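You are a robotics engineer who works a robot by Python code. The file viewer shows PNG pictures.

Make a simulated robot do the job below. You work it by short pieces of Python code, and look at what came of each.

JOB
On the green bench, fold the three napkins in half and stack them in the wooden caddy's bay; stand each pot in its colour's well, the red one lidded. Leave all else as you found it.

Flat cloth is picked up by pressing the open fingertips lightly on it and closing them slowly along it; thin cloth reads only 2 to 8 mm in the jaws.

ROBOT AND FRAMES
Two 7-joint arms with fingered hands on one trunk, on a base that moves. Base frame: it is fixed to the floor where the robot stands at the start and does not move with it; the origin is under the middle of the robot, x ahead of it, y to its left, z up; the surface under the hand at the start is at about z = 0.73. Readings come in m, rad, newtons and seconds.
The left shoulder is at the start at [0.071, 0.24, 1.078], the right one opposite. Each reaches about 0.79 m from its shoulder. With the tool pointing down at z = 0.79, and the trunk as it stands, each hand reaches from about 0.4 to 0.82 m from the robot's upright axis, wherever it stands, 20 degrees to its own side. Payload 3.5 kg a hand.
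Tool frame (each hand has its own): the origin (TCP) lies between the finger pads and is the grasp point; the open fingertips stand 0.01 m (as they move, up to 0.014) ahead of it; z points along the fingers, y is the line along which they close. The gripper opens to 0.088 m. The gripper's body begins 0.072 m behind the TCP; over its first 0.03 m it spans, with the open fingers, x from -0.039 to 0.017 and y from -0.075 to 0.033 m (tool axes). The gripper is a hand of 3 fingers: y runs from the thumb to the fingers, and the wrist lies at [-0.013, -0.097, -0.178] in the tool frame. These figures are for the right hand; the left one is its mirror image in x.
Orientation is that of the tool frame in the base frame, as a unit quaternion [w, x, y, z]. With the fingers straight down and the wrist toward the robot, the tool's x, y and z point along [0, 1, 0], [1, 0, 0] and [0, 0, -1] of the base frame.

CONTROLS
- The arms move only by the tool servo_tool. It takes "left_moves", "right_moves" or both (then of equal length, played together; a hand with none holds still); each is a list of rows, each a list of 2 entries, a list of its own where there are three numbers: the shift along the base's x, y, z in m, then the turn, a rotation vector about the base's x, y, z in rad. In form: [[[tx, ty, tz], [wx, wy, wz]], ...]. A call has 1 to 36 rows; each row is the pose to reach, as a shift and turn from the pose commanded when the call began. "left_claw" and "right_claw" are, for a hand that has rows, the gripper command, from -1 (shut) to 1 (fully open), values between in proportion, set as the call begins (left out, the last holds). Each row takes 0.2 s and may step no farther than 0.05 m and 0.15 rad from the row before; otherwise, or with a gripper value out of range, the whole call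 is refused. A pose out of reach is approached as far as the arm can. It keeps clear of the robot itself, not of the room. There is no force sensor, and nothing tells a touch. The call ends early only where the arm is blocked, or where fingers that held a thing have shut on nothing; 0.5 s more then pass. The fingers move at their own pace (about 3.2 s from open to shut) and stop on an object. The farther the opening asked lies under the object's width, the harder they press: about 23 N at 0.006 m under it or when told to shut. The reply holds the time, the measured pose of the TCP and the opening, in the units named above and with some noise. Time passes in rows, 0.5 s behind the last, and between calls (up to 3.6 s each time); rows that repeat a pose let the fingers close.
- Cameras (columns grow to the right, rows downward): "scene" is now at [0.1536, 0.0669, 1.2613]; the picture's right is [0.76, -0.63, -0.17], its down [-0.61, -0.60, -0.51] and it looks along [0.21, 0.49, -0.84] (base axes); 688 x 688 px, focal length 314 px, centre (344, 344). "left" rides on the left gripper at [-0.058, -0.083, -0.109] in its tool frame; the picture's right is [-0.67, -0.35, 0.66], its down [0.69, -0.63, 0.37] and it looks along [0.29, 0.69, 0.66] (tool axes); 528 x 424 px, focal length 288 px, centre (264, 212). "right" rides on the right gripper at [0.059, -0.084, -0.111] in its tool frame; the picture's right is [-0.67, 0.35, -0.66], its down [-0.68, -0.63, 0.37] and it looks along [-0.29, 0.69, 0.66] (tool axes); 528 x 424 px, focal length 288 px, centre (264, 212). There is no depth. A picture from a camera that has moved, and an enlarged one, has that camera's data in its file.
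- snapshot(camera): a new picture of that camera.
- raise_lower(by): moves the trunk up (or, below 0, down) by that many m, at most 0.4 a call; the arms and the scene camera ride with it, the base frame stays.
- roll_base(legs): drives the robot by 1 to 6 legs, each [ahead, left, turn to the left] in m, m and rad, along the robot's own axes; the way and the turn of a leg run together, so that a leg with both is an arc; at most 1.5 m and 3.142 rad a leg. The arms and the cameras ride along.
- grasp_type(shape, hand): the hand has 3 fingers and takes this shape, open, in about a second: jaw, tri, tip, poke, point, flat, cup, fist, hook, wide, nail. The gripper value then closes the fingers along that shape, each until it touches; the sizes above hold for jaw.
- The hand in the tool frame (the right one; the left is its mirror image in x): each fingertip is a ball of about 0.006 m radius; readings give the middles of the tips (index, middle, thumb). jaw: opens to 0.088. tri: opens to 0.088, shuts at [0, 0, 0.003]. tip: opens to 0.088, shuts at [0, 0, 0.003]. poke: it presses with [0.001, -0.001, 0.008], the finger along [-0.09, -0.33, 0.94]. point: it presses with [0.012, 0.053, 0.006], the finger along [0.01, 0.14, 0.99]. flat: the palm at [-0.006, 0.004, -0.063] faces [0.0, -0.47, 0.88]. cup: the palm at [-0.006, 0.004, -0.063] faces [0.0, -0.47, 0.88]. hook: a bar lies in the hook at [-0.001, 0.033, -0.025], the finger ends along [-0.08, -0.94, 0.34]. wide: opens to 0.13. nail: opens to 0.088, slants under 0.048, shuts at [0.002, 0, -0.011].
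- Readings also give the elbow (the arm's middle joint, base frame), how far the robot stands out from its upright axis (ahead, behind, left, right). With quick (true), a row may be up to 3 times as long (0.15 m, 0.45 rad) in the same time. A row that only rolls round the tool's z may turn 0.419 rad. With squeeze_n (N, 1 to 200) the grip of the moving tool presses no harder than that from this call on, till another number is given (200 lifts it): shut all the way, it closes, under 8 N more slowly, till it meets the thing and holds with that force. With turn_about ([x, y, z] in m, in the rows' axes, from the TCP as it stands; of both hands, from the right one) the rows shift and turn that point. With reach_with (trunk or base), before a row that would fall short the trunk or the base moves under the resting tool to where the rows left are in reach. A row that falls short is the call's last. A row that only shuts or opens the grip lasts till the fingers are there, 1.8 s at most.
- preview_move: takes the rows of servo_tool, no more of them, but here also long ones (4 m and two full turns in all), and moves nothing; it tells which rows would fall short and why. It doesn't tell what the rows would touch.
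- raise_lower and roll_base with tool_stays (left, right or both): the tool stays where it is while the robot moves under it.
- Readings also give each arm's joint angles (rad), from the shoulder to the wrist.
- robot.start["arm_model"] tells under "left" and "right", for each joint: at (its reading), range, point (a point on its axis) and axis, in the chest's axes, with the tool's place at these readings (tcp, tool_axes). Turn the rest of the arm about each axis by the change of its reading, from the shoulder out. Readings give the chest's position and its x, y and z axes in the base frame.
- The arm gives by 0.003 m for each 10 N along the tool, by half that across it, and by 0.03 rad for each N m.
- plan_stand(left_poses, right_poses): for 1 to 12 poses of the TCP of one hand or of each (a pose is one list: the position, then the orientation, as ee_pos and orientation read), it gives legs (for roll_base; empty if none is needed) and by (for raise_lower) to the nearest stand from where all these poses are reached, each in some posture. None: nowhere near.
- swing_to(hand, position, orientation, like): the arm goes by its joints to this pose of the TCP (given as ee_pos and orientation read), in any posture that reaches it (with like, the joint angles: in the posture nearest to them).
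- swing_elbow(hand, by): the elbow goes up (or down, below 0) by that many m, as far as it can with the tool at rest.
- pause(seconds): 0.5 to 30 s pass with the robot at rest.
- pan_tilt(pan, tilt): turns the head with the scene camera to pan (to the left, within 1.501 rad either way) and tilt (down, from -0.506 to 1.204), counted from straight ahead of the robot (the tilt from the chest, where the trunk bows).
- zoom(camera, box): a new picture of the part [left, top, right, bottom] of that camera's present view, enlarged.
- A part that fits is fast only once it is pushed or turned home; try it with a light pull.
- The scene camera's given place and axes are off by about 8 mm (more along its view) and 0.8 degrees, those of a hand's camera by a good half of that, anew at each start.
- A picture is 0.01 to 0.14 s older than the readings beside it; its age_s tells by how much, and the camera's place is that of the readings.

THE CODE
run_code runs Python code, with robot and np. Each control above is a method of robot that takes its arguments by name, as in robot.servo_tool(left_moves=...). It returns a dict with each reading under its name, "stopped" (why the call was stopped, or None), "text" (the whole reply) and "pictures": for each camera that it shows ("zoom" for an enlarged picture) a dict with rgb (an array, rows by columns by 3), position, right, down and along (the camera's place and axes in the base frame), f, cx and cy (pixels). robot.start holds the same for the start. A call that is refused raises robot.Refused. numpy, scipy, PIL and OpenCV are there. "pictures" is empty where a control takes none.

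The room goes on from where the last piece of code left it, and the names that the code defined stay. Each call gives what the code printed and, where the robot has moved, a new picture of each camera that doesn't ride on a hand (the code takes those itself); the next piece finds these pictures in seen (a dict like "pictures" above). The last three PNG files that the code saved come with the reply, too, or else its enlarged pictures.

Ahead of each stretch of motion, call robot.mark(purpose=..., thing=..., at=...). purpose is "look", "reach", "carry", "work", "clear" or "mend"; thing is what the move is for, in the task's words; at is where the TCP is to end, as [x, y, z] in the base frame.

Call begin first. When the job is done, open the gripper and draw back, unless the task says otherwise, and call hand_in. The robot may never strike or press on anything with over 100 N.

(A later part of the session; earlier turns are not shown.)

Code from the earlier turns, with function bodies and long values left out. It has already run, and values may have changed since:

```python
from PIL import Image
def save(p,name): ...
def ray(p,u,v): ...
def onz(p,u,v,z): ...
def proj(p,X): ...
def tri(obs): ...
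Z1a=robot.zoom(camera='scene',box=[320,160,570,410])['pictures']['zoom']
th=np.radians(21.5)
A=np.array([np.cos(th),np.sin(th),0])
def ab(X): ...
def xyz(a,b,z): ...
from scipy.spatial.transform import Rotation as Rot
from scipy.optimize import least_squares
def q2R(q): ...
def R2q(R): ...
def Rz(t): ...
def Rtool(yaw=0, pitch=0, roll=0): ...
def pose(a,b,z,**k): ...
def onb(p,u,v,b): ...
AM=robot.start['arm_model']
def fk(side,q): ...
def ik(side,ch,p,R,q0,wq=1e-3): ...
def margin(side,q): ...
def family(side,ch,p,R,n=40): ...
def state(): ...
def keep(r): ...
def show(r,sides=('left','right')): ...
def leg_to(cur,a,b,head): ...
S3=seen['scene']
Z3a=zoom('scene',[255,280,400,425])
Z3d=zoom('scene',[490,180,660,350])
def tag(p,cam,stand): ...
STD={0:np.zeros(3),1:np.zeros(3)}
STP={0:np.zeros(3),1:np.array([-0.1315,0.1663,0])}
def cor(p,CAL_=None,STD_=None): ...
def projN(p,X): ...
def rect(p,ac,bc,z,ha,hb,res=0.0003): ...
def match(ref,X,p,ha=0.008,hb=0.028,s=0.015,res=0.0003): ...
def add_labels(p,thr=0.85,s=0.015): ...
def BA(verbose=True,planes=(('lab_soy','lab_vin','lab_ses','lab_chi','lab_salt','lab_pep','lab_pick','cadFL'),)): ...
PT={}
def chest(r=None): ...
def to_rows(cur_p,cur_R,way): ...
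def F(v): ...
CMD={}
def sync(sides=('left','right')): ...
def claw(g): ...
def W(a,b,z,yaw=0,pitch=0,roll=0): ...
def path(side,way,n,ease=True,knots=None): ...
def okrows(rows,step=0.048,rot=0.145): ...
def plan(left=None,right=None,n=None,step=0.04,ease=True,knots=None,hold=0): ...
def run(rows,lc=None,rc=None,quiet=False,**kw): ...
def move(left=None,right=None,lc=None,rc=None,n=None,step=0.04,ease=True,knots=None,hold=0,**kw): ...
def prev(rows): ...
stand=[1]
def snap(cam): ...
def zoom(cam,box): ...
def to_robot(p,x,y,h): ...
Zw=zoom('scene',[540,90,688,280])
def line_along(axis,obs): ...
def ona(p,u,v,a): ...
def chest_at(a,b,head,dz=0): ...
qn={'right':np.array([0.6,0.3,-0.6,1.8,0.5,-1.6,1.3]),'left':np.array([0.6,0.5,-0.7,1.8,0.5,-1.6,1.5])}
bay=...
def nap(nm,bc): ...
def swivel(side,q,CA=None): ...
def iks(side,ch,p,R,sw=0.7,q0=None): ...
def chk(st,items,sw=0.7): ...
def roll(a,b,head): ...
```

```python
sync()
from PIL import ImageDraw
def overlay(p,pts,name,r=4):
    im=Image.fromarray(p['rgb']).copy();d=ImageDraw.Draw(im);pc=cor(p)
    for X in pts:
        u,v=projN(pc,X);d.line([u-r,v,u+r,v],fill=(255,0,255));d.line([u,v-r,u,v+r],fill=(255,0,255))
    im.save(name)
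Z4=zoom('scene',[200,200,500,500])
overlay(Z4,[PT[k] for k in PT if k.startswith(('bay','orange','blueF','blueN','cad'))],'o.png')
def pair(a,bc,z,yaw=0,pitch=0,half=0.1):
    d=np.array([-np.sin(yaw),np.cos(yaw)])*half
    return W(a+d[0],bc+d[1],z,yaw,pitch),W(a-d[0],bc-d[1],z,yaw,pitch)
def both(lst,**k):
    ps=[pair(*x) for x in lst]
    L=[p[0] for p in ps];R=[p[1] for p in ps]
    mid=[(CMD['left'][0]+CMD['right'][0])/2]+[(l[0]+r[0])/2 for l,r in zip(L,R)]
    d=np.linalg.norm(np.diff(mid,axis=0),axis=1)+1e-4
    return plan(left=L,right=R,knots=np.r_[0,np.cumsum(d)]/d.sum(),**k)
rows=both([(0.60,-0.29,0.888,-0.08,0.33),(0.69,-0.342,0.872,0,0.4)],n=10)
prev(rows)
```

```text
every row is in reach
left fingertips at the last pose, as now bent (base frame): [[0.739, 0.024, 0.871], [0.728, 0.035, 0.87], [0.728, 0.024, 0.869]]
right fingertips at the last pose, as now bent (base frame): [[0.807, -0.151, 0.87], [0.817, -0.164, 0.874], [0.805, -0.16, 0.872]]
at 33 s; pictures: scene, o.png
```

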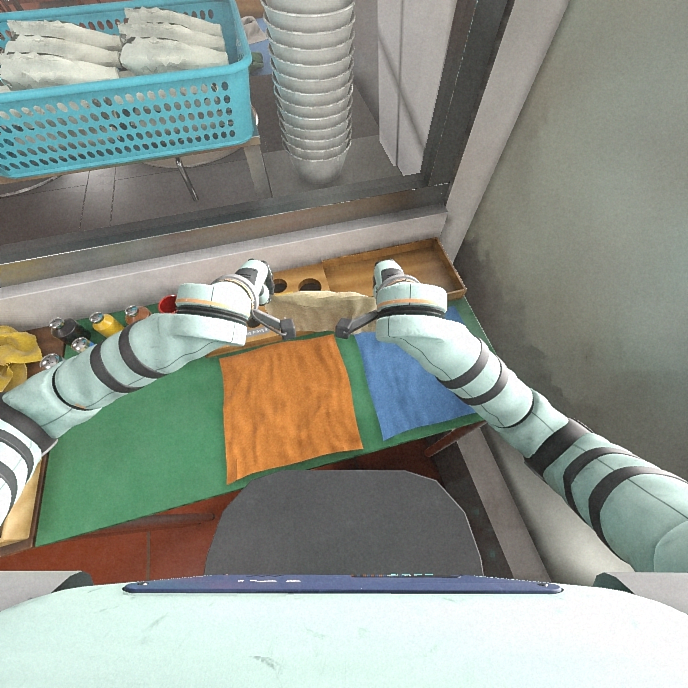

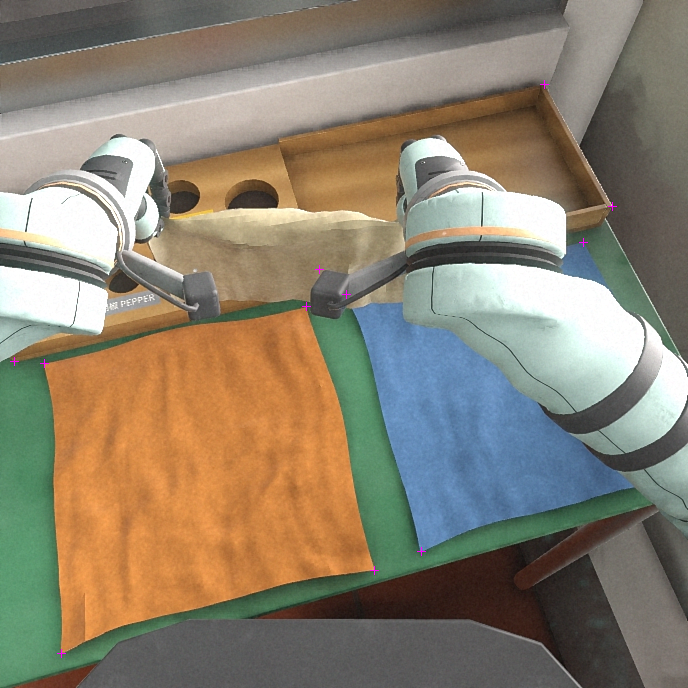

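```python
r=run(rows)
L7=snap('left');R7=snap('right');save(L7,'L7.png');save(R7,'R7.png')
Z=zoom('scene',[290,170,490,370]);save(Z,'Z.png')
```

```text
left rows 10 err mm [ 0.5 -0.9 -1.1] tips [[-0.0058, 0.0054, 0.003], [0.0077, -0.0006, 0.0021], [-0.0019, -0.0039, 0.0019]]
right rows 10 err mm [-0.1 -0.3 -0.8] tips [[0.0057, 0.0025, 0.0027], [-0.0102, 0.0109, 0.0019], [-0.0033, -0.0005, -0.0005]]
left ab [ 0.6905 -0.2429  0.8709] yaw,pitch,roll [-0.006  0.399  0.002] gap 0.0 elbow [0.408 0.033 1.019] q [1.183, 0.154, -0.956, 1.04, 0.349, -1.499, 1.827]
right ab [ 0.6899 -0.4423  0.8712] yaw,pitch,roll [-0.001  0.398 -0.002] gap 0.0018 elbow [ 0.245 -0.5    1.013] q [0.965, 0.623, -0.679, 1.154, 0.74, -0.688, 0.637]
t 35.6 base [ 0.0413 -0.0803] -0.243 chest [ 0.0519 -0.0863  1.1592] [0.9829, 0.129, -0.1312] out [0.75, 0.26, 0.3, 0.43]
left joints allow a turn about the tool's z of : [1.222, -0.524]
right joints allow a turn about the tool's z of : [1.745, -0.175]
at 36 s; pictures: scene, L7.png, R7.png, Z.png
```

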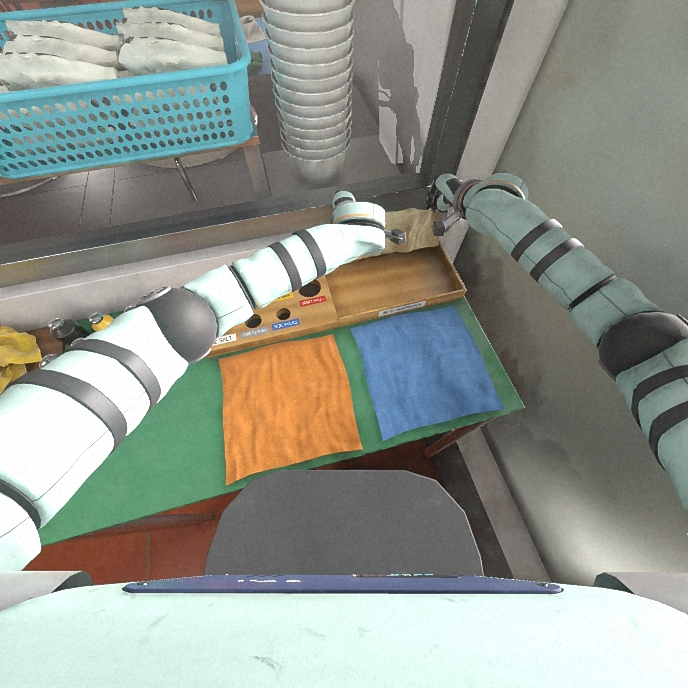

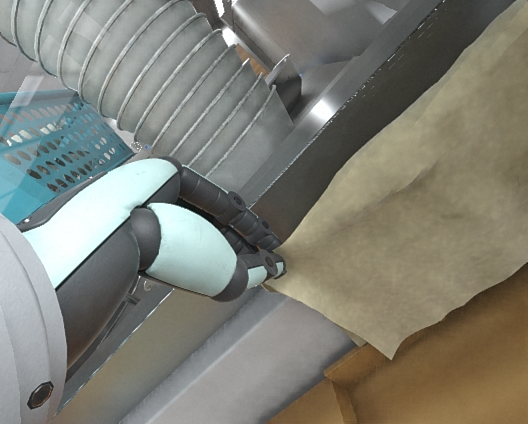

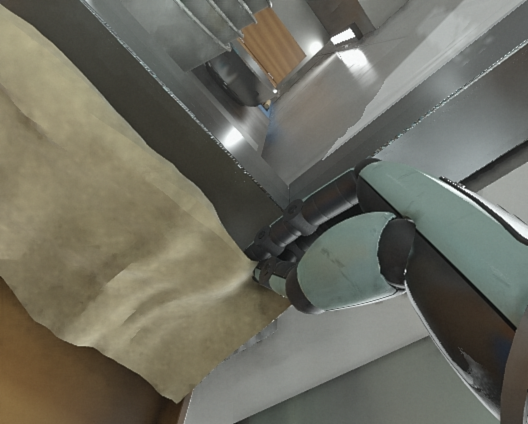

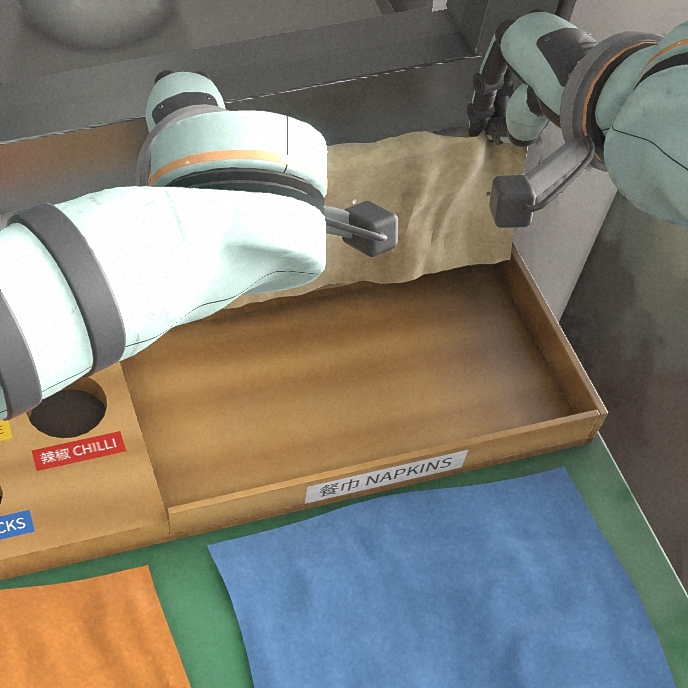

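```python
print('corner R',ab(tri([(cor(R7),180,402),(cor(Z),510,260)])[0]))
print('corner L',[ab(onz(cor(L7),391,360,z)) for z in (0.76,0.77)])
r=state();sw=swivel('right',r['right_joint angles']);print(sw,swivel('left',r['left_joint angles']))
for s_ in (sw,1.2):
  for a,z,p in [(0.66,0.826,0.35),(0.62,0.79,0.25),(0.575,0.752,0.15),(0.56,0.83,0.15),(0.39,0.738,0)]:
    q,e,pts=iks('right',chest(),xyz(a,-0.442,z),Rtool(pitch=p),s_);print(a,np.round(q,2),np.round(ab(pts[3]),3))
rows=both([(0.687,-0.342,0.843,0,0.39),(0.66,-0.342,0.822,0,0.34),(0.62,-0.342,0.788,0,0.25),(0.577,-0.342,0.753,0,0.15)],n=14)
prev(rows)
```

```text
corner R [ 0.6791 -0.4832  0.7637]
corner L [array([ 0.6827, -0.2385,  0.76  ]), array([ 0.6761, -0.242 ,  0.77  ])]
1.034836962986344 1.0079530895691287
0.66 [ 0.87  0.62 -0.68  1.19  0.69 -0.67  0.65] [ 0.226 -0.505  0.99 ]
0.62 [ 0.78  0.64 -0.67  1.28  0.73 -0.77  0.67] [ 0.203 -0.512  0.975]
0.575 [ 0.68  0.66 -0.66  1.36  0.75 -0.85  0.68] [ 0.176 -0.517  0.959]
0.56 [ 0.68  0.77 -0.58  1.62  0.89 -1.11  0.79] [ 0.164 -0.543  0.979]
0.39 [ 0.15  0.81 -0.43  1.96  0.77 -1.14  0.77] [ 0.02  -0.542  0.938]
0.66 [ 0.94  0.68 -0.84  1.19  0.68 -0.62  0.79] [ 0.232 -0.517  1.01 ]
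0.62 [ 0.85  0.71 -0.83  1.28  0.72 -0.71  0.8 ] [ 0.209 -0.525  0.995]
0.575 [ 0.75  0.74 -0.82  1.36  0.75 -0.79  0.8 ] [ 0.184 -0.532  0.98 ]
0.56 [ 0.76  0.86 -0.73  1.63  0.89 -1.03  0.89] [ 0.17  -0.56   1.006]
0.39 [ 0.23  0.93 -0.57  1.97  0.74 -1.07  0.9 ] [ 0.032 -0.566  0.964]
every row is in reach
left fingertips at the last pose, as now bent (base frame): [[0.634, -0.017, 0.751], [0.622, -0.007, 0.751], [0.623, -0.017, 0.751]]
right fingertips at the last pose, as now bent (base frame): [[0.7, -0.193, 0.75], [0.712, -0.206, 0.752], [0.7, -0.203, 0.753]]
at 36 s; pictures: scene
```

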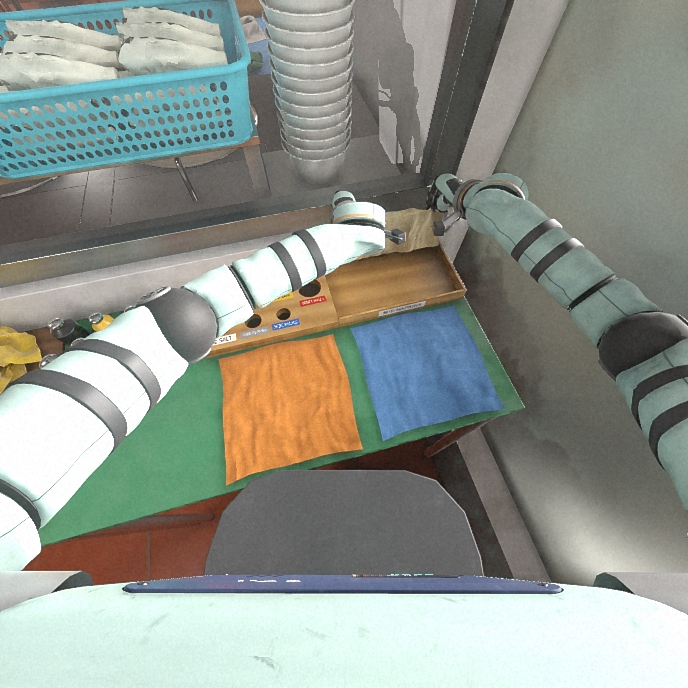

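```python
robot.mark(purpose='carry',thing='beige napkin',at=F(xyz(0.577,-0.234,0.753)))
bc=-0.334
rows=both([(0.687,bc,0.845,0,0.39),(0.66,bc,0.824,0,0.34),(0.62,bc,0.79,0,0.25),(0.577,bc,0.754,0,0.15)],n=14)
r=run(rows)
L8=snap('left');R8=snap('right');save(L8,'L8.png');save(R8,'R8.png')
Z=zoom('scene',[300,190,490,380]);save(Z,'Z.png')
```

```text
left rows 14 err mm [ 0.1 -0.5  0.3] tips [[-0.0058, 0.0054, 0.003], [0.008, -0.0012, 0.0023], [-0.0019, -0.0039, 0.0019]]
right rows 14 err mm [-0.8  0.2 -0.2] tips [[0.0067, 0.004, 0.0031], [-0.0103, 0.0106, 0.0026], [-0.0034, 0.0009, 0.0004]]
left ab [ 0.5771 -0.2345  0.7543] yaw,pitch,roll [ 0.003  0.151 -0.004] gap 0.0 elbow [0.363 0.051 0.952] q [0.923, 0.103, -0.99, 1.189, 0.412, -1.625, 1.915]
right ab [ 0.5762 -0.4338  0.7538] yaw,pitch,roll [-0.     0.154  0.005] gap 0.0018 elbow [ 0.178 -0.52   0.968] q [0.705, 0.688, -0.723, 1.381, 0.738, -0.84, 0.752]
t 39.1 base [ 0.0413 -0.0803] -0.243 chest [ 0.0507 -0.0862  1.1594] [0.9831, 0.1291, -0.1301] out [0.65, 0.26, 0.3, 0.47]
left joints allow a turn about the tool's z of : [1.222, -0.698]
right joints allow a turn about the tool's z of : [2.094, -0.349]
at 39 s; pictures: scene, L8.png, R8.png, Z.png
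```

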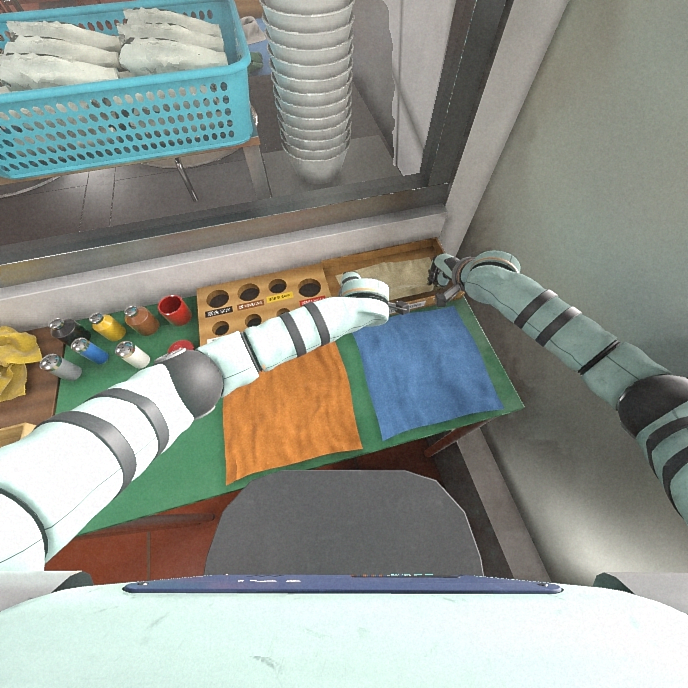

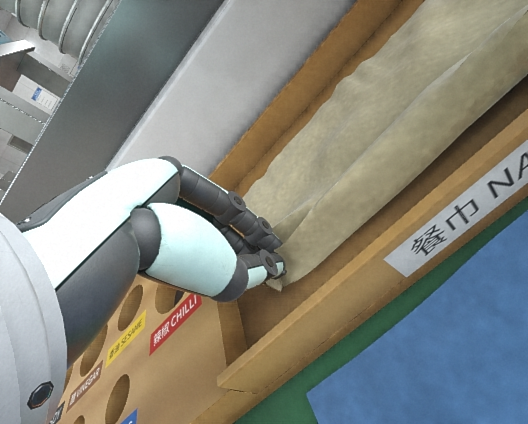

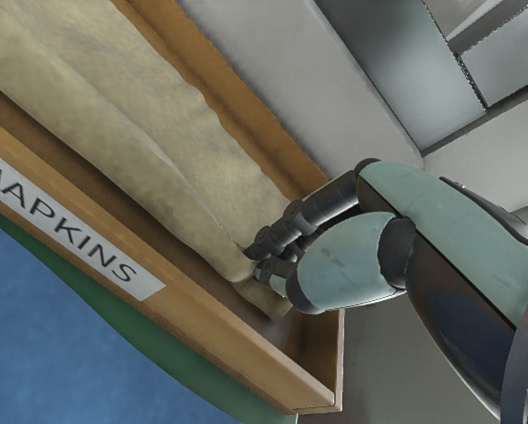

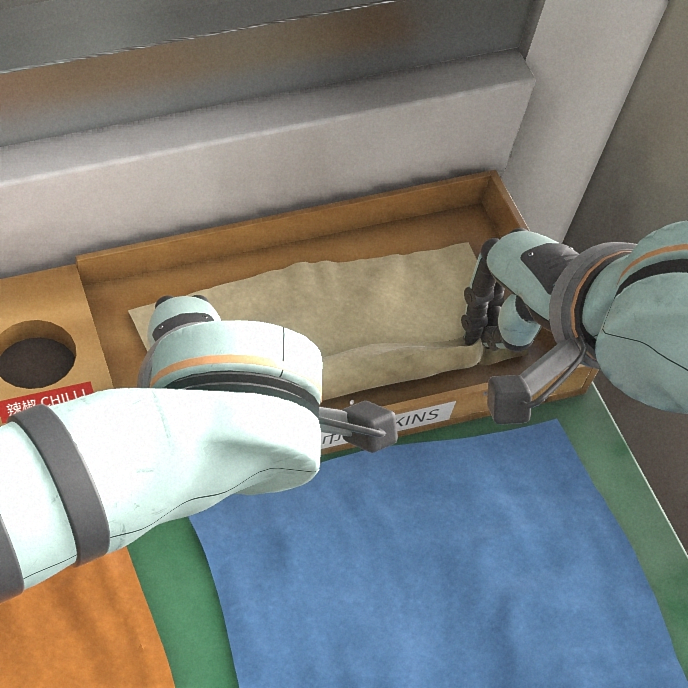

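```python
robot.mark(purpose='clear',thing='beige napkin',at=F(xyz(0.575,-0.234,0.756)))
rows=both([(0.575,bc,0.756,0,0.15)],n=2,hold=4)
r=run(rows,lc=claw(0.03),rc=claw(0.03))
L8=snap('left');R8=snap('right');save(L8,'L8.png');save(R8,'R8.png')
Z=zoom('scene',[320,220,470,370]);save(Z,'Z.png')
```

```text
left rows 6 err mm [-0.2  0.3 -0.5] tips [[-0.006, 0.0207, 0.0025], [0.0091, 0.021, 0.0022], [0.0006, -0.022, 0.0031]]
right rows 6 err mm [-0.2  0.1 -0.4] tips [[0.0054, 0.0203, 0.0029], [-0.0096, 0.0209, 0.003], [-0.0001, -0.0227, 0.0025]]
left ab [ 0.5748 -0.2337  0.7555] yaw,pitch,roll [ 0.003  0.148 -0.001] gap 0.0301 elbow [0.361 0.052 0.951] q [0.916, 0.106, -0.986, 1.204, 0.412, -1.639, 1.915]
right ab [ 0.5748 -0.4339  0.7556] yaw,pitch,roll [-0.     0.152  0.004] gap 0.0306 elbow [ 0.176 -0.521  0.968] q [0.702, 0.695, -0.721, 1.395, 0.742, -0.848, 0.757]
t 40.3 base [ 0.0413 -0.0803] -0.243 chest [ 0.051  -0.0862  1.1594] [0.983, 0.1291, -0.1303] out [0.66, 0.26, 0.3, 0.47]
left joints allow a turn about the tool's z of : [1.222, -0.698]
right joints allow a turn about the tool's z of : [2.094, -0.349]
at 40 s; pictures: scene, L8.png, R8.png, Z.png
```

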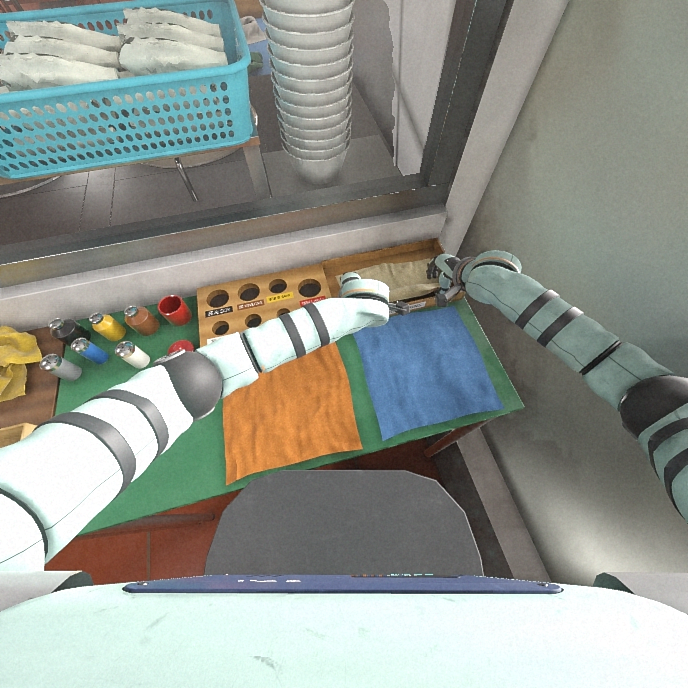

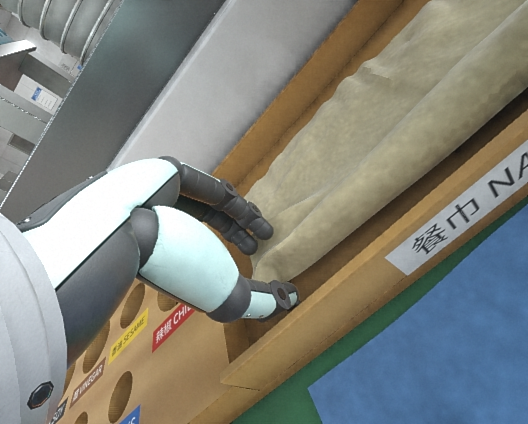

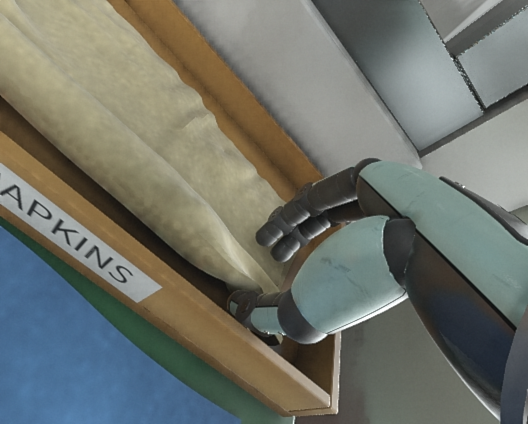

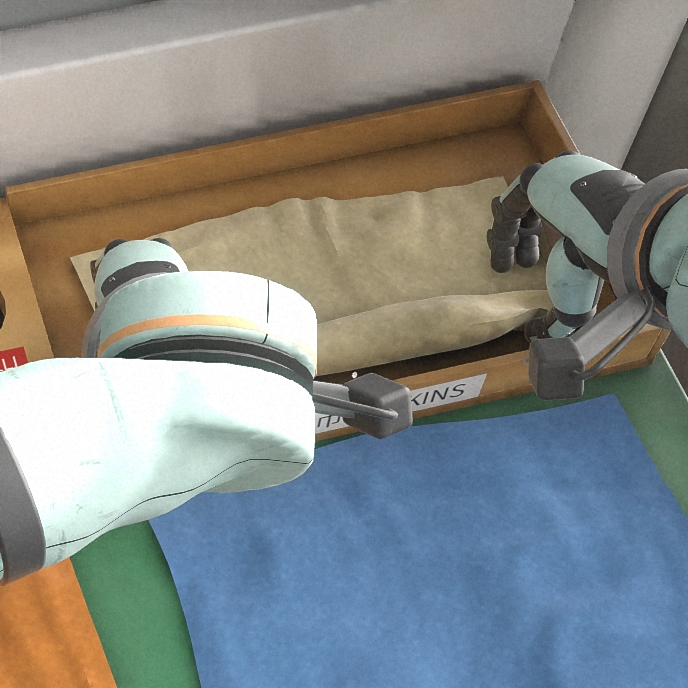

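```python
def nap(nm,bc,da=0.04): return [(nm,'left',(0.39,bc+0.1,0.738),{}),(nm,'right',(0.39,bc-0.1,0.738),{}),(nm+'up','left',(0.39+da,bc+0.1,0.85),dict(pitch=0.1)),(nm+'up','right',(0.39+da,bc-0.1,0.85),dict(pitch=0.1)),(nm+'up2','left',(0.50,bc+0.1,0.885),dict(pitch=0.3)),(nm+'up2','right',(0.50,bc-0.1,0.885),dict(pitch=0.3))]
bay=[('bayhi','left',(0.69,-0.236,0.87),dict(pitch=0.4)),('bayhi','right',(0.69,-0.436,0.87),dict(pitch=0.4)),('baymid','left',(0.69,-0.236,0.845),dict(pitch=0.4)),('baylo','left',(0.58,-0.236,0.76),dict(pitch=0.15)),('baylo','right',(0.58,-0.436,0.76),dict(pitch=0.15)),('off','right',(0.57,-0.436,0.81),dict(pitch=0.15))]
for st in [(0.04,-0.025,-0.33),(0.04,-0.01,-0.42)]:
    print(st);chk(st,nap('orange',-0.051)+nap('blue',-0.343)+bay,sw=1.0)
```

```text
(0.04, -0.025, -0.33)
orange     left  e=0.000 q=[ 0.33  0.84 -1.11  2.29  0.52 -1.97  2.29] elbow=[0.3  0.35 0.94] m=0.22
orange     right e=0.000 q=[ 0.75  0.48 -1.29  1.93  0.58 -1.6   1.72] elbow=[ 0.16 -0.42  0.94] m=0.59
orangeup   left  e=0.001 q=[ 0.31  0.78 -0.76  2.51  0.81 -2.34  2.2 ] elbow=[0.3  0.34 0.94] m=0.00
orangeup   right e=0.000 q=[ 0.88  0.48 -1.12  2.08  0.8  -1.85  1.75] elbow=[ 0.2  -0.42  0.97] m=0.43
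orangeup2  left  e=0.000 q=[ 0.41  0.85 -0.72  2.44  0.65 -2.17  2.08] elbow=[0.33 0.34 0.96] m=0.07
orangeup2  right e=0.000 q=[ 0.94  0.44 -1.06  1.95  0.59 -1.66  1.62] elbow=[ 0.22 -0.41  0.97] m=0.56
blue       left  e=0.000 q=[ 0.99  0.02 -1.36  1.39  0.91 -2.09  2.57] elbow=[0.36 0.05 0.96] m=0.42
blue       right e=0.000 q=[ 0.25  0.78 -0.38  1.79  0.93 -1.1   0.5 ] elbow=[ 0.01 -0.48  0.94] m=0.73
blueup     left  e=0.000 q=[ 1.11  0.08 -1.19  1.6   1.16 -2.48  2.69] elbow=[0.39 0.05 0.99] m=0.31
blueup     right e=0.000 q=[ 0.39  0.87 -0.31  1.94  1.08 -1.28  0.66] elbow=[ 0.04 -0.51  0.97] m=0.57
blueup2    left  e=0.000 q=[ 1.12  0.12 -1.12  1.54  0.87 -2.36  2.46] elbow=[0.4  0.05 1.  ] m=0.50
blueup2    right e=0.000 q=[ 0.54  0.85 -0.39  1.82  0.94 -1.04  0.64] elbow=[ 0.08 -0.51  0.98] m=0.69
bayhi      left  e=0.000 q=[ 1.22  0.1  -0.93  0.88  0.32 -1.47  1.86] elbow=[0.41 0.04 1.03] m=0.50
bayhi      right e=0.000 q=[ 1.1   0.5  -0.68  0.82  1.03 -0.54  0.19] elbow=[ 0.25 -0.43  1.03] m=0.78
baymid     left  e=0.000 q=[ 1.21  0.07 -0.95  0.79  0.26 -1.39  1.87] elbow=[0.4  0.03 1.02] m=0.47
baylo      left  e=0.000 q=[ 1.07  0.07 -1.09  1.    0.53 -1.59  2.03] elbow=[0.39 0.05 0.98] m=0.47
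baylo      right e=0.000 q=[ 0.81  0.59 -0.65  1.13  0.94 -0.78  0.37] elbow=[ 0.17 -0.46  0.97] m=0.99
off        right e=0.000 q=[ 0.79  0.67 -0.6   1.33  0.97 -0.95  0.49] elbow=[ 0.16 -0.48  0.98] m=1.07
(0.04, -0.01, -0.42)
orange     left  e=0.000 q=[ 0.3   0.86 -1.12  2.31  0.54 -2.04  2.41] elbow=[0.33 0.35 0.95] m=0.20
orange     right e=0.000 q=[ 0.78  0.44 -1.29  1.87  0.59 -1.52  1.6 ] elbow=[ 0.14 -0.41  0.94] m=0.64
orangeup   left  e=0.007 q=[ 0.07  0.51 -0.54  2.51  0.57 -2.3   1.86] elbow=[0.24 0.3  0.88] m=0.00
orangeup   right e=0.000 q=[ 0.91  0.44 -1.12  2.02  0.8  -1.76  1.64] elbow=[ 0.18 -0.41  0.97] m=0.49
orangeup2  left  e=0.000 q=[ 0.35  0.87 -0.68  2.48  0.68 -2.26  2.17] elbow=[0.35 0.34 0.96] m=0.03
orangeup2  right e=0.000 q=[ 0.97  0.39 -1.07  1.89  0.59 -1.56  1.53] elbow=[ 0.2  -0.4   0.98] m=0.63
blue       left  e=0.000 q=[ 0.98  0.06 -1.33  1.41  0.94 -2.13  2.64] elbow=[0.37 0.04 0.96] m=0.37
blue       right e=0.000 q=[ 0.39  0.75 -0.48  1.68  0.98 -1.07  0.43] elbow=[ 0.01 -0.47  0.94] m=0.83
blueup     left  e=0.000 q=[ 1.09  0.13 -1.16  1.62  1.22 -2.55  2.78] elbow=[0.4  0.04 0.99] m=0.22
blueup     right e=0.000 q=[ 0.53  0.83 -0.42  1.83  1.11 -1.24  0.59] elbow=[ 0.03 -0.49  0.97] m=0.68
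blueup2    left  e=0.000 q=[ 1.1   0.17 -1.09  1.57  0.93 -2.44  2.55] elbow=[0.41 0.05 1.  ] m=0.42
blueup2    right e=0.000 q=[ 0.67  0.8  -0.49  1.7   0.99 -1.    0.55] elbow=[ 0.07 -0.49  0.98] m=0.82
bayhi      left  e=0.000 q=[ 1.18  0.19 -0.91  0.96  0.35 -1.56  1.91] elbow=[0.43 0.04 1.02] m=0.59
bayhi      right e=0.000 q=[ 1.29  0.31 -0.73  0.4   1.47 -0.44 -0.35] elbow=[ 0.26 -0.38  1.06] m=0.37
baymid     left  e=0.000 q=[ 1.16  0.16 -0.93  0.88  0.3  -1.48  1.92] elbow=[0.42 0.04 1.01] m=0.56
baylo      left  e=0.000 q=[ 1.04  0.14 -1.06  1.06  0.56 -1.66  2.08] elbow=[0.4  0.05 0.98] m=0.54
baylo      right e=0.000 q=[ 0.93  0.48 -0.72  0.93  1.05 -0.71  0.19] elbow=[ 0.18 -0.43  0.99] m=0.89
off        right e=0.000 q=[ 0.91  0.58 -0.67  1.16  1.04 -0.89  0.36] elbow=[ 0.16 -0.45  0.99] m=0.98
at 40 s; pictures: none, as the robot has not moved
```

```python
robot.mark(purpose='clear',thing='beige napkin',at=F(xyz(0.47,-0.02,0.82)))
rows=both([(0.571,bc+0.007,0.778,0,0.15),(0.555,bc+0.05,0.808,0,0.13),(0.47,-0.12,0.82,0.07,0.03)],n=10)
r=run(rows)
Z=zoom('scene',[320,210,480,370]);save(Z,'Z.png')
save({'rgb':rect(cor(Z),0.62,-0.34,0.74,0.11,0.18,0.0005)},'top.png')
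```

```text
left rows 10 err mm [-0.7 -0.6 -0.2] tips [[-0.006, 0.0207, 0.0025], [0.0091, 0.021, 0.0022], [0.0006, -0.022, 0.0031]]
right rows 10 err mm [-0.5  0.5 -0.4] tips [[0.0054, 0.0203, 0.0029], [-0.0096, 0.0209, 0.003], [-0.0001, -0.0227, 0.0025]]
left ab [ 0.4623 -0.0208  0.8198] yaw,pitch,roll [ 0.071  0.028 -0.004] gap 0.0301 elbow [0.268 0.239 0.896] q [0.342, 0.52, -0.668, 2.265, 0.723, -2.239, 1.937]
right ab [ 0.4765 -0.2193  0.8196] yaw,pitch,roll [0.071 0.028 0.001] gap 0.0308 elbow [ 0.191 -0.449  0.924] q [0.672, 0.419, -0.824, 1.936, 0.752, -1.721, 1.33]
t 43.4 base [ 0.0413 -0.0803] -0.243 chest [ 0.0503 -0.0845  1.1592] [0.9831, 0.129, -0.1296] out [0.51, 0.26, 0.44, 0.39]
left joints allow a turn about the tool's z of : [5.76, -0.873]
right joints allow a turn about the tool's z of : [1.047, -5.061]
at 43 s; pictures: scene, Z.png, top.png
```

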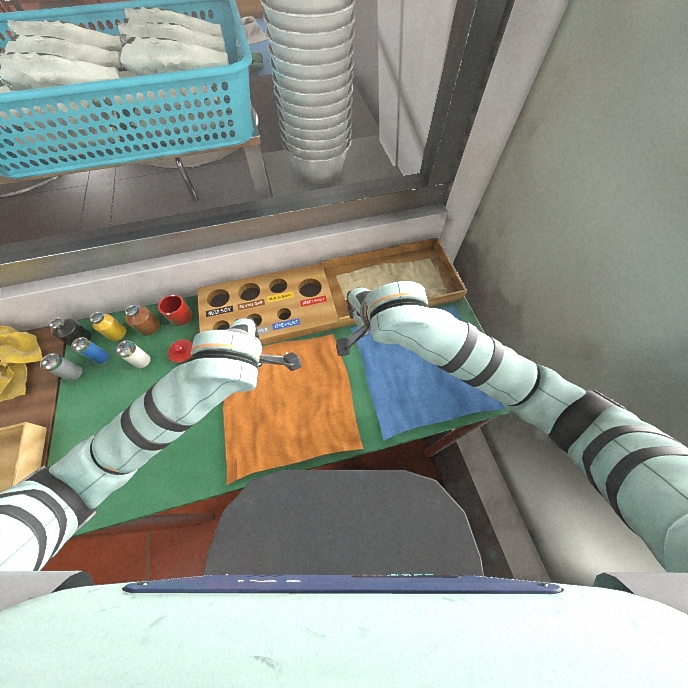

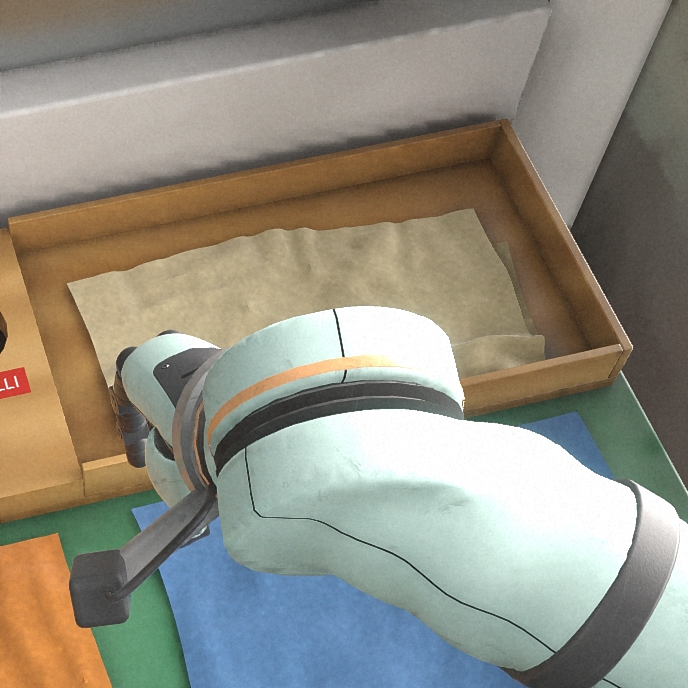

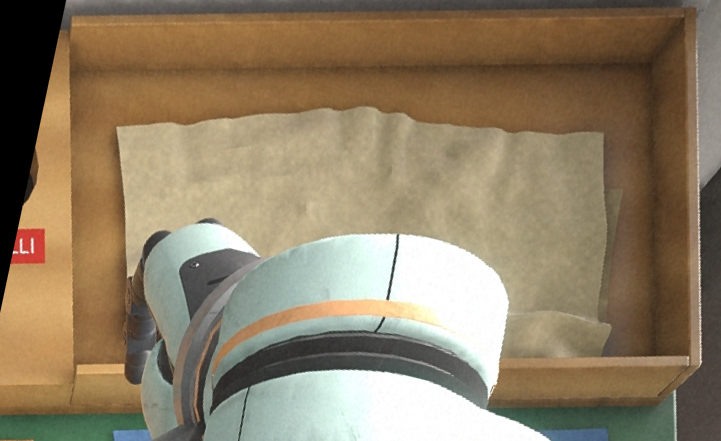

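```python
R9=snap('right');save(R9,'R9.png')
Za=zoom('scene',[405,245,465,305]);save(Za,'Za.png')
L9=snap('left');save(L9,'L9.png')
```

```text
at 43 s; pictures: R9.png, Za.png, L9.png
```

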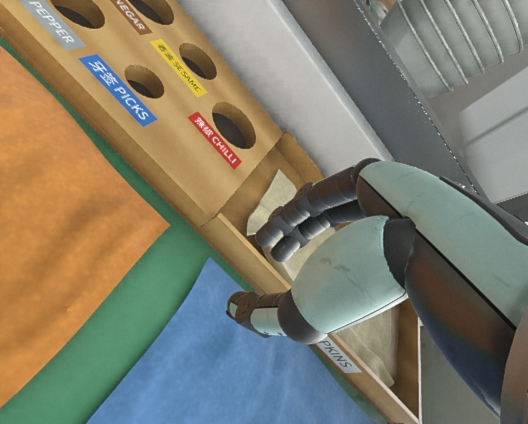

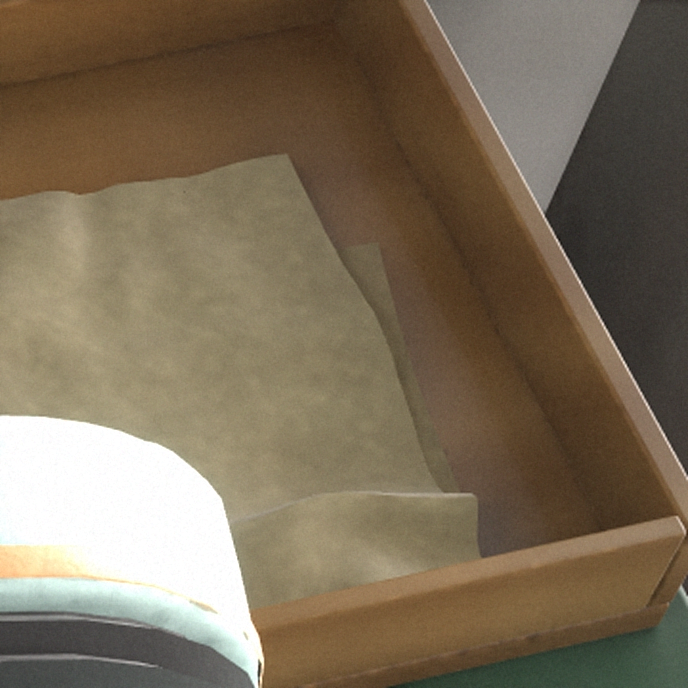

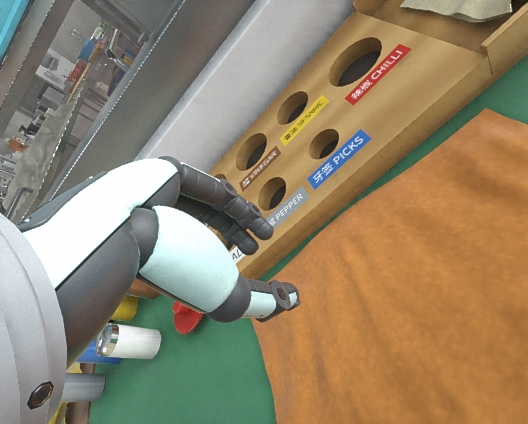

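```python
def bright(p,name,g=1.6):
    im=(255*(p['rgb']/255.)**(1/g)).clip(0,255).astype(np.uint8);Image.fromarray(im).resize((im.shape[1]*3//2,im.shape[0]*3//2),Image.BICUBIC).save(name)
Zl=zoom('left',[400,0,528,100]);bright(Zl,'a.png')
Zr=zoom('right',[310,300,440,404]);bright(Zr,'b.png')
Zr2=zoom('right',[220,150,360,262]);bright(Zr2,'c.png')
```

```text
at 43 s; pictures: a.png, b.png, c.png
```

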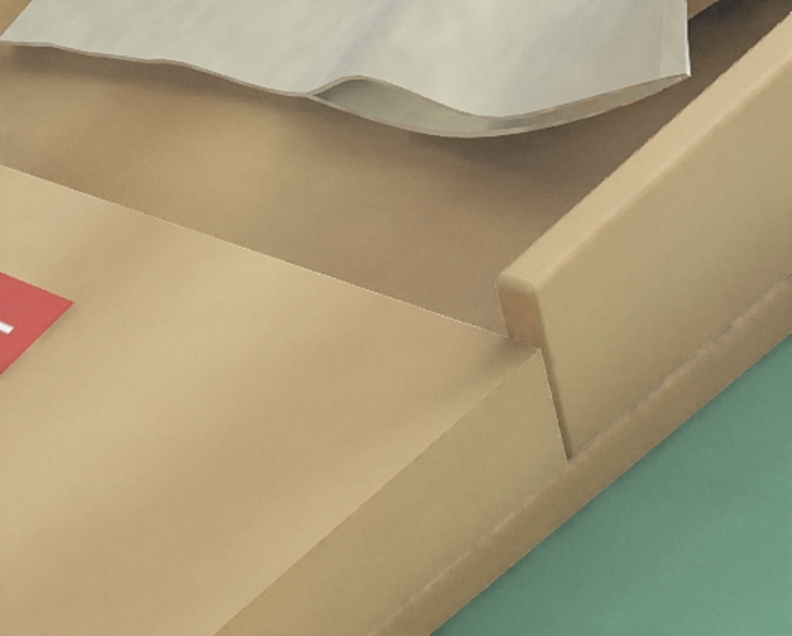

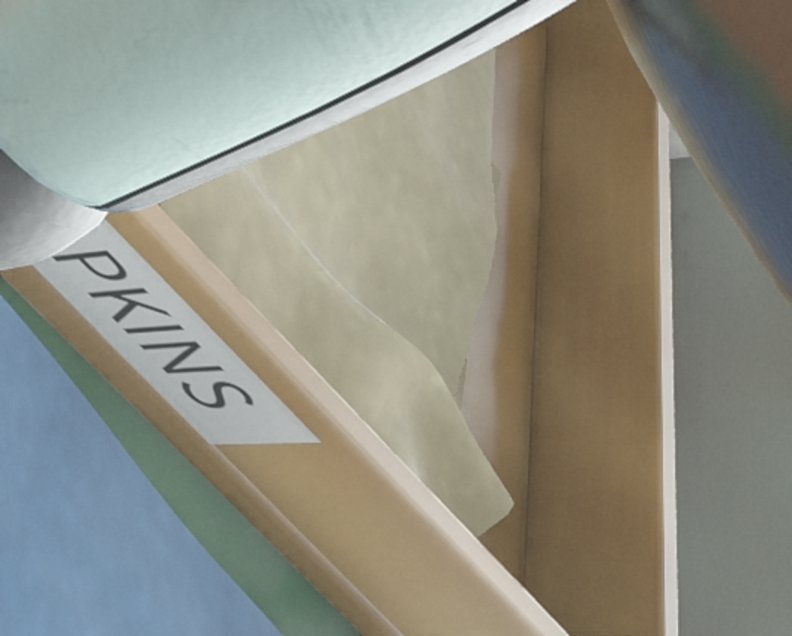

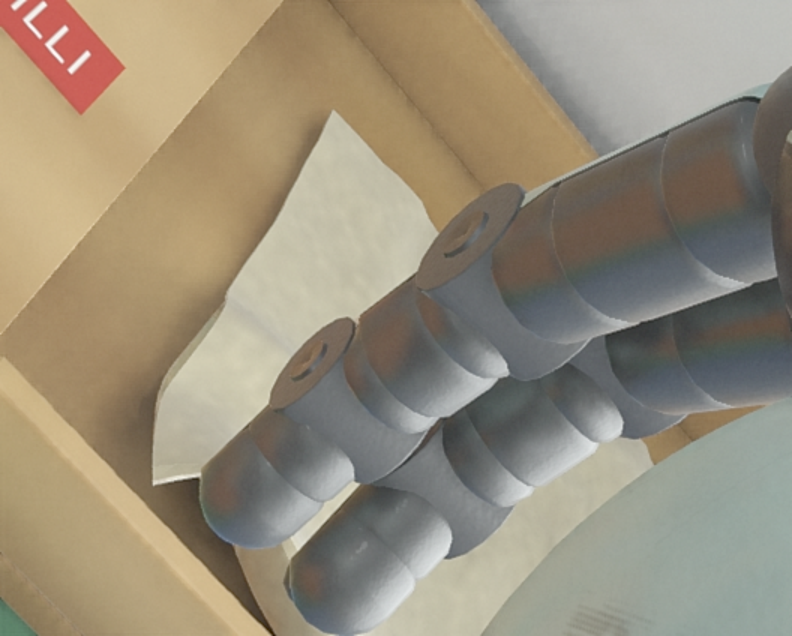

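```python
def T(*obs):
    X,res=tri([(cor(p),u,v) for p,u,v in obs]);print(ab(X),np.round(np.abs(res).max(),1));return X
print('left tip');T((Zl,688/1.5,75/1.5),(Zr2,155/1.5,484/1.5))
print('left bump');T((Zl,310/1.5,96/1.5),(Zr2,224/1.5,302/1.5))
print('left far corner');T((Z,67,283),(Zr2,333/1.5,110/1.5))
print('right ridge tip');T((Za,475,494),(Zr,513/1.5,510/1.5))
print('right step');T((Za,446,449),(Zr,465/1.5,358/1.5))
print('right bottom corner');T((Za,378,243),(Zr,497/1.5,165/1.5))
print('near wall top-left');T((Zl,505/1.5,275/1.5),(Z,82,463))
print(ab(onz(cor(Za),288,154,0.739)))
print('labels',add_labels(L9,thr=2),add_labels(R9,thr=2))
```

```text
left tip
[ 0.5564 -0.2298  0.7437] 2.2
left bump
[ 0.6138 -0.2255  0.7311] 4.0
left far corner
[ 0.6657 -0.2174  0.7417] 1.2
right ridge tip
[ 0.5577 -0.4578  0.7535] 3.4
right step
[ 0.5868 -0.4657  0.7364] 16.3
right bottom corner
[ 0.6396 -0.4733  0.7362] 4.1
near wall top-left
[ 0.5376 -0.1954  0.7585] 5.9
[ 0.6647 -0.4623  0.739 ]
labels [('soy', 0.0), ('vin', 0.82), ('ses', 0.77), ('chi', 0.9), ('salt', 0.0), ('pep', 0.51), ('pick', 0.89)] [('ses', 0.84), ('chi', 0.89), ('pep', 0.29), ('pick', 0.9)]
at 43 s; pictures: none, as the robot has not moved
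```

```python
c3=cor(S3)
for nm,(u,v) in dict(FL=(115,149),FM=(350,132),FR=(580,147),NL=(74,525),NM=(340,505),NR=(607,493)).items():
    print(nm,ab(onz(c3,250+u*160/688,275+v*160/688,0.731)))
for nm,(u,v) in dict(FL=(104,104),FM=(350,93),FR=(611,105),NL=(36,603),NM=(340,591),NR=(637,608)).items():
    print('before',nm,ab(onz(cor(Z3a),u,v,0.731)))
def crop(p,box,name,s=3,g=1.4):
    im=(255*(p['rgb']/255.)**(1/g)).astype(np.uint8);im=Image.fromarray(im).crop(box);im.resize((im.width*s,im.height*s),Image.BICUBIC).save(name)
crop(L7,(240,180,528,400),'a.png');crop(R7,(20,200,320,424),'b.png');crop(R8,(150,150,380,380),'c.png')
print([ab(ona(cor(L7),360,345,a)) for a in (0.69,0.70,0.71)])
```

```text
FL [0.4875 0.3634 0.731 ]
FM [0.4995 0.2368 0.731 ]
FR [0.4906 0.1123 0.731 ]
NL [0.2772 0.3605 0.731 ]
NM [0.2877 0.2364 0.731 ]
NR [0.2945 0.1102 0.731 ]
before FL [0.5093 0.3653 0.731 ]
before FM [0.5168 0.2435 0.731 ]
before FR [0.5105 0.1138 0.731 ]
before NL [0.2566 0.3673 0.731 ]
before NM [0.2625 0.2405 0.731 ]
before NR [0.2561 0.1164 0.731 ]
[array([ 0.69  , -0.2307,  0.7788]), array([ 0.7   , -0.2251,  0.7661]), array([ 0.71  , -0.2194,  0.7534])]
at 43 s; pictures: a.png, b.png, c.png
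```

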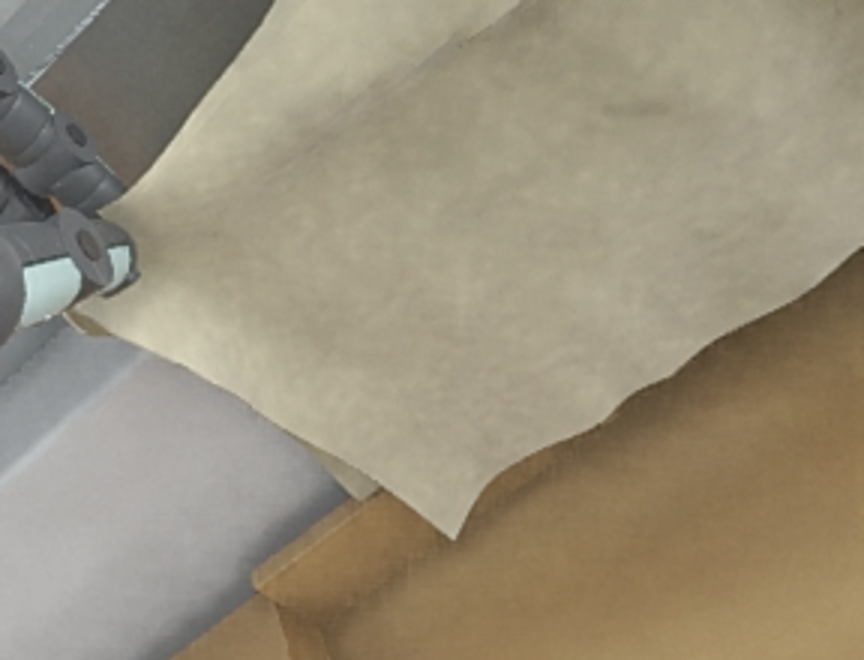

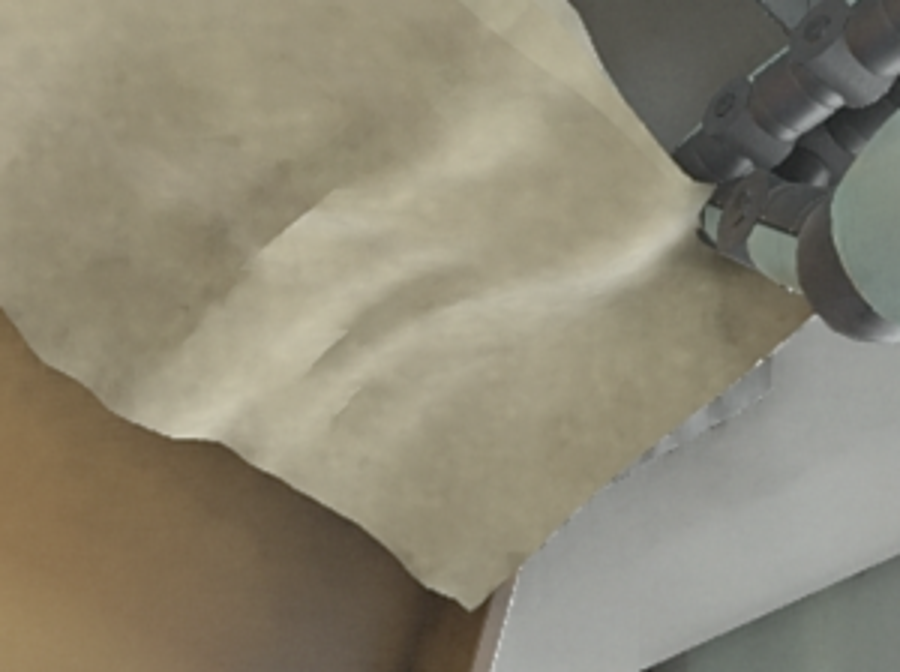

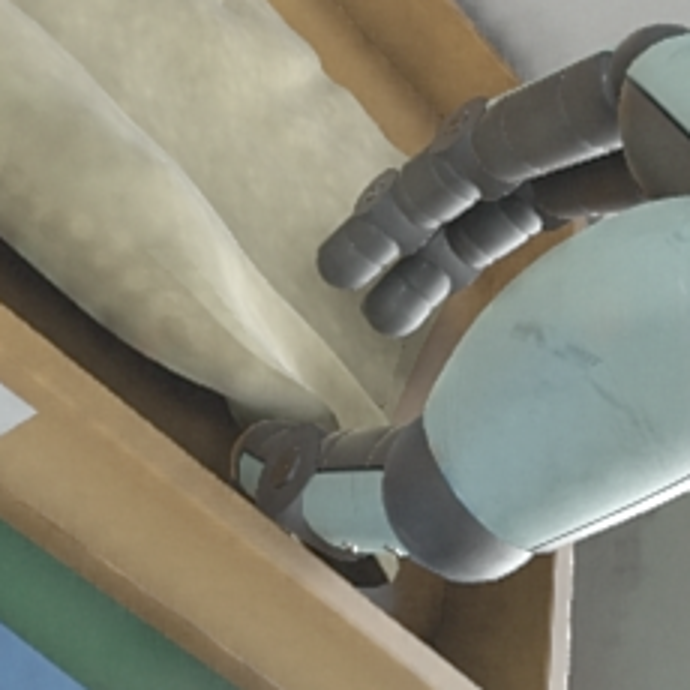

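```python
ao=0.3915;bo=-0.051
robot.mark(purpose='reach',thing='orange napkin',at=F(xyz(ao,bo+0.1,0.74)))
r=roll(0.04,-0.03,-0.31);sync()
rows=both([(ao,bo,0.765,0,0)],n=6)
r=run(rows,lc=claw(0.04),rc=claw(0.04))
Z=zoom('scene',[320,215,470,365]);save(Z,'Z.png')
save({'rgb':rect(cor(Z),0.62,-0.34,0.74,0.11,0.18,0.0005)},'top.png')
```

```text
left err [-2.4  2.3 -0.3]
right err [-2.5  2.7  0.2]
left ab [0.4638 0.0036 0.8197] yaw,pitch,roll [ 0.006  0.028 -0.005] gap 0.0301 elbow [0.286 0.274 0.896] q [0.342, 0.52, -0.668, 2.265, 0.721, -2.239, 1.937]
right ab [ 0.4651 -0.1961  0.8202] yaw,pitch,roll [0.006 0.029 0.   ] gap 0.0308 elbow [ 0.165 -0.409  0.925] q [0.672, 0.421, -0.822, 1.936, 0.752, -1.721, 1.33]
t 44.8 base [ 0.0416 -0.0322] -0.306 chest [ 0.0484 -0.0327  1.1592] [0.9896, 0.0646, -0.1287] out [0.51, 0.26, 0.44, 0.38]
left rows 6 err mm [-0.  -1.5  0.2] tips [[-0.0047, 0.026, 0.0025], [0.0101, 0.0256, 0.003], [-0.0002, -0.0263, 0.0028]]
right rows 6 err mm [-0.4 -1.2 -0.6] tips [[0.0044, 0.0251, 0.0025], [-0.0093, 0.0265, 0.0024], [0.0001, -0.0267, 0.0018]]
left ab [0.3915 0.0475 0.7652] yaw,pitch,roll [-0.003  0.001  0.003] gap 0.0389 elbow [0.237 0.34  0.91 ] q [0.131, 0.695, -0.84, 2.361, 0.483, -2.025, 1.991]
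right ab [ 0.3911 -0.1522  0.7644] yaw,pitch,roll [-0.003  0.003 -0.001] gap 0.0398 elbow [ 0.117 -0.386  0.891] q [0.497, 0.37, -0.995, 2.009, 0.534, -1.74, 1.45]
t 46.5 base [ 0.0417 -0.0323] -0.308 chest [ 0.0477 -0.0349  1.1592] [0.9896, 0.0647, -0.1287] out [0.43, 0.26, 0.49, 0.38]
left joints allow a turn about the tool's z of : [1.745, -1.047]
right joints allow a turn about the tool's z of : [0.698, -5.411]
at 46 s; pictures: scene, Z.png, top.png
```

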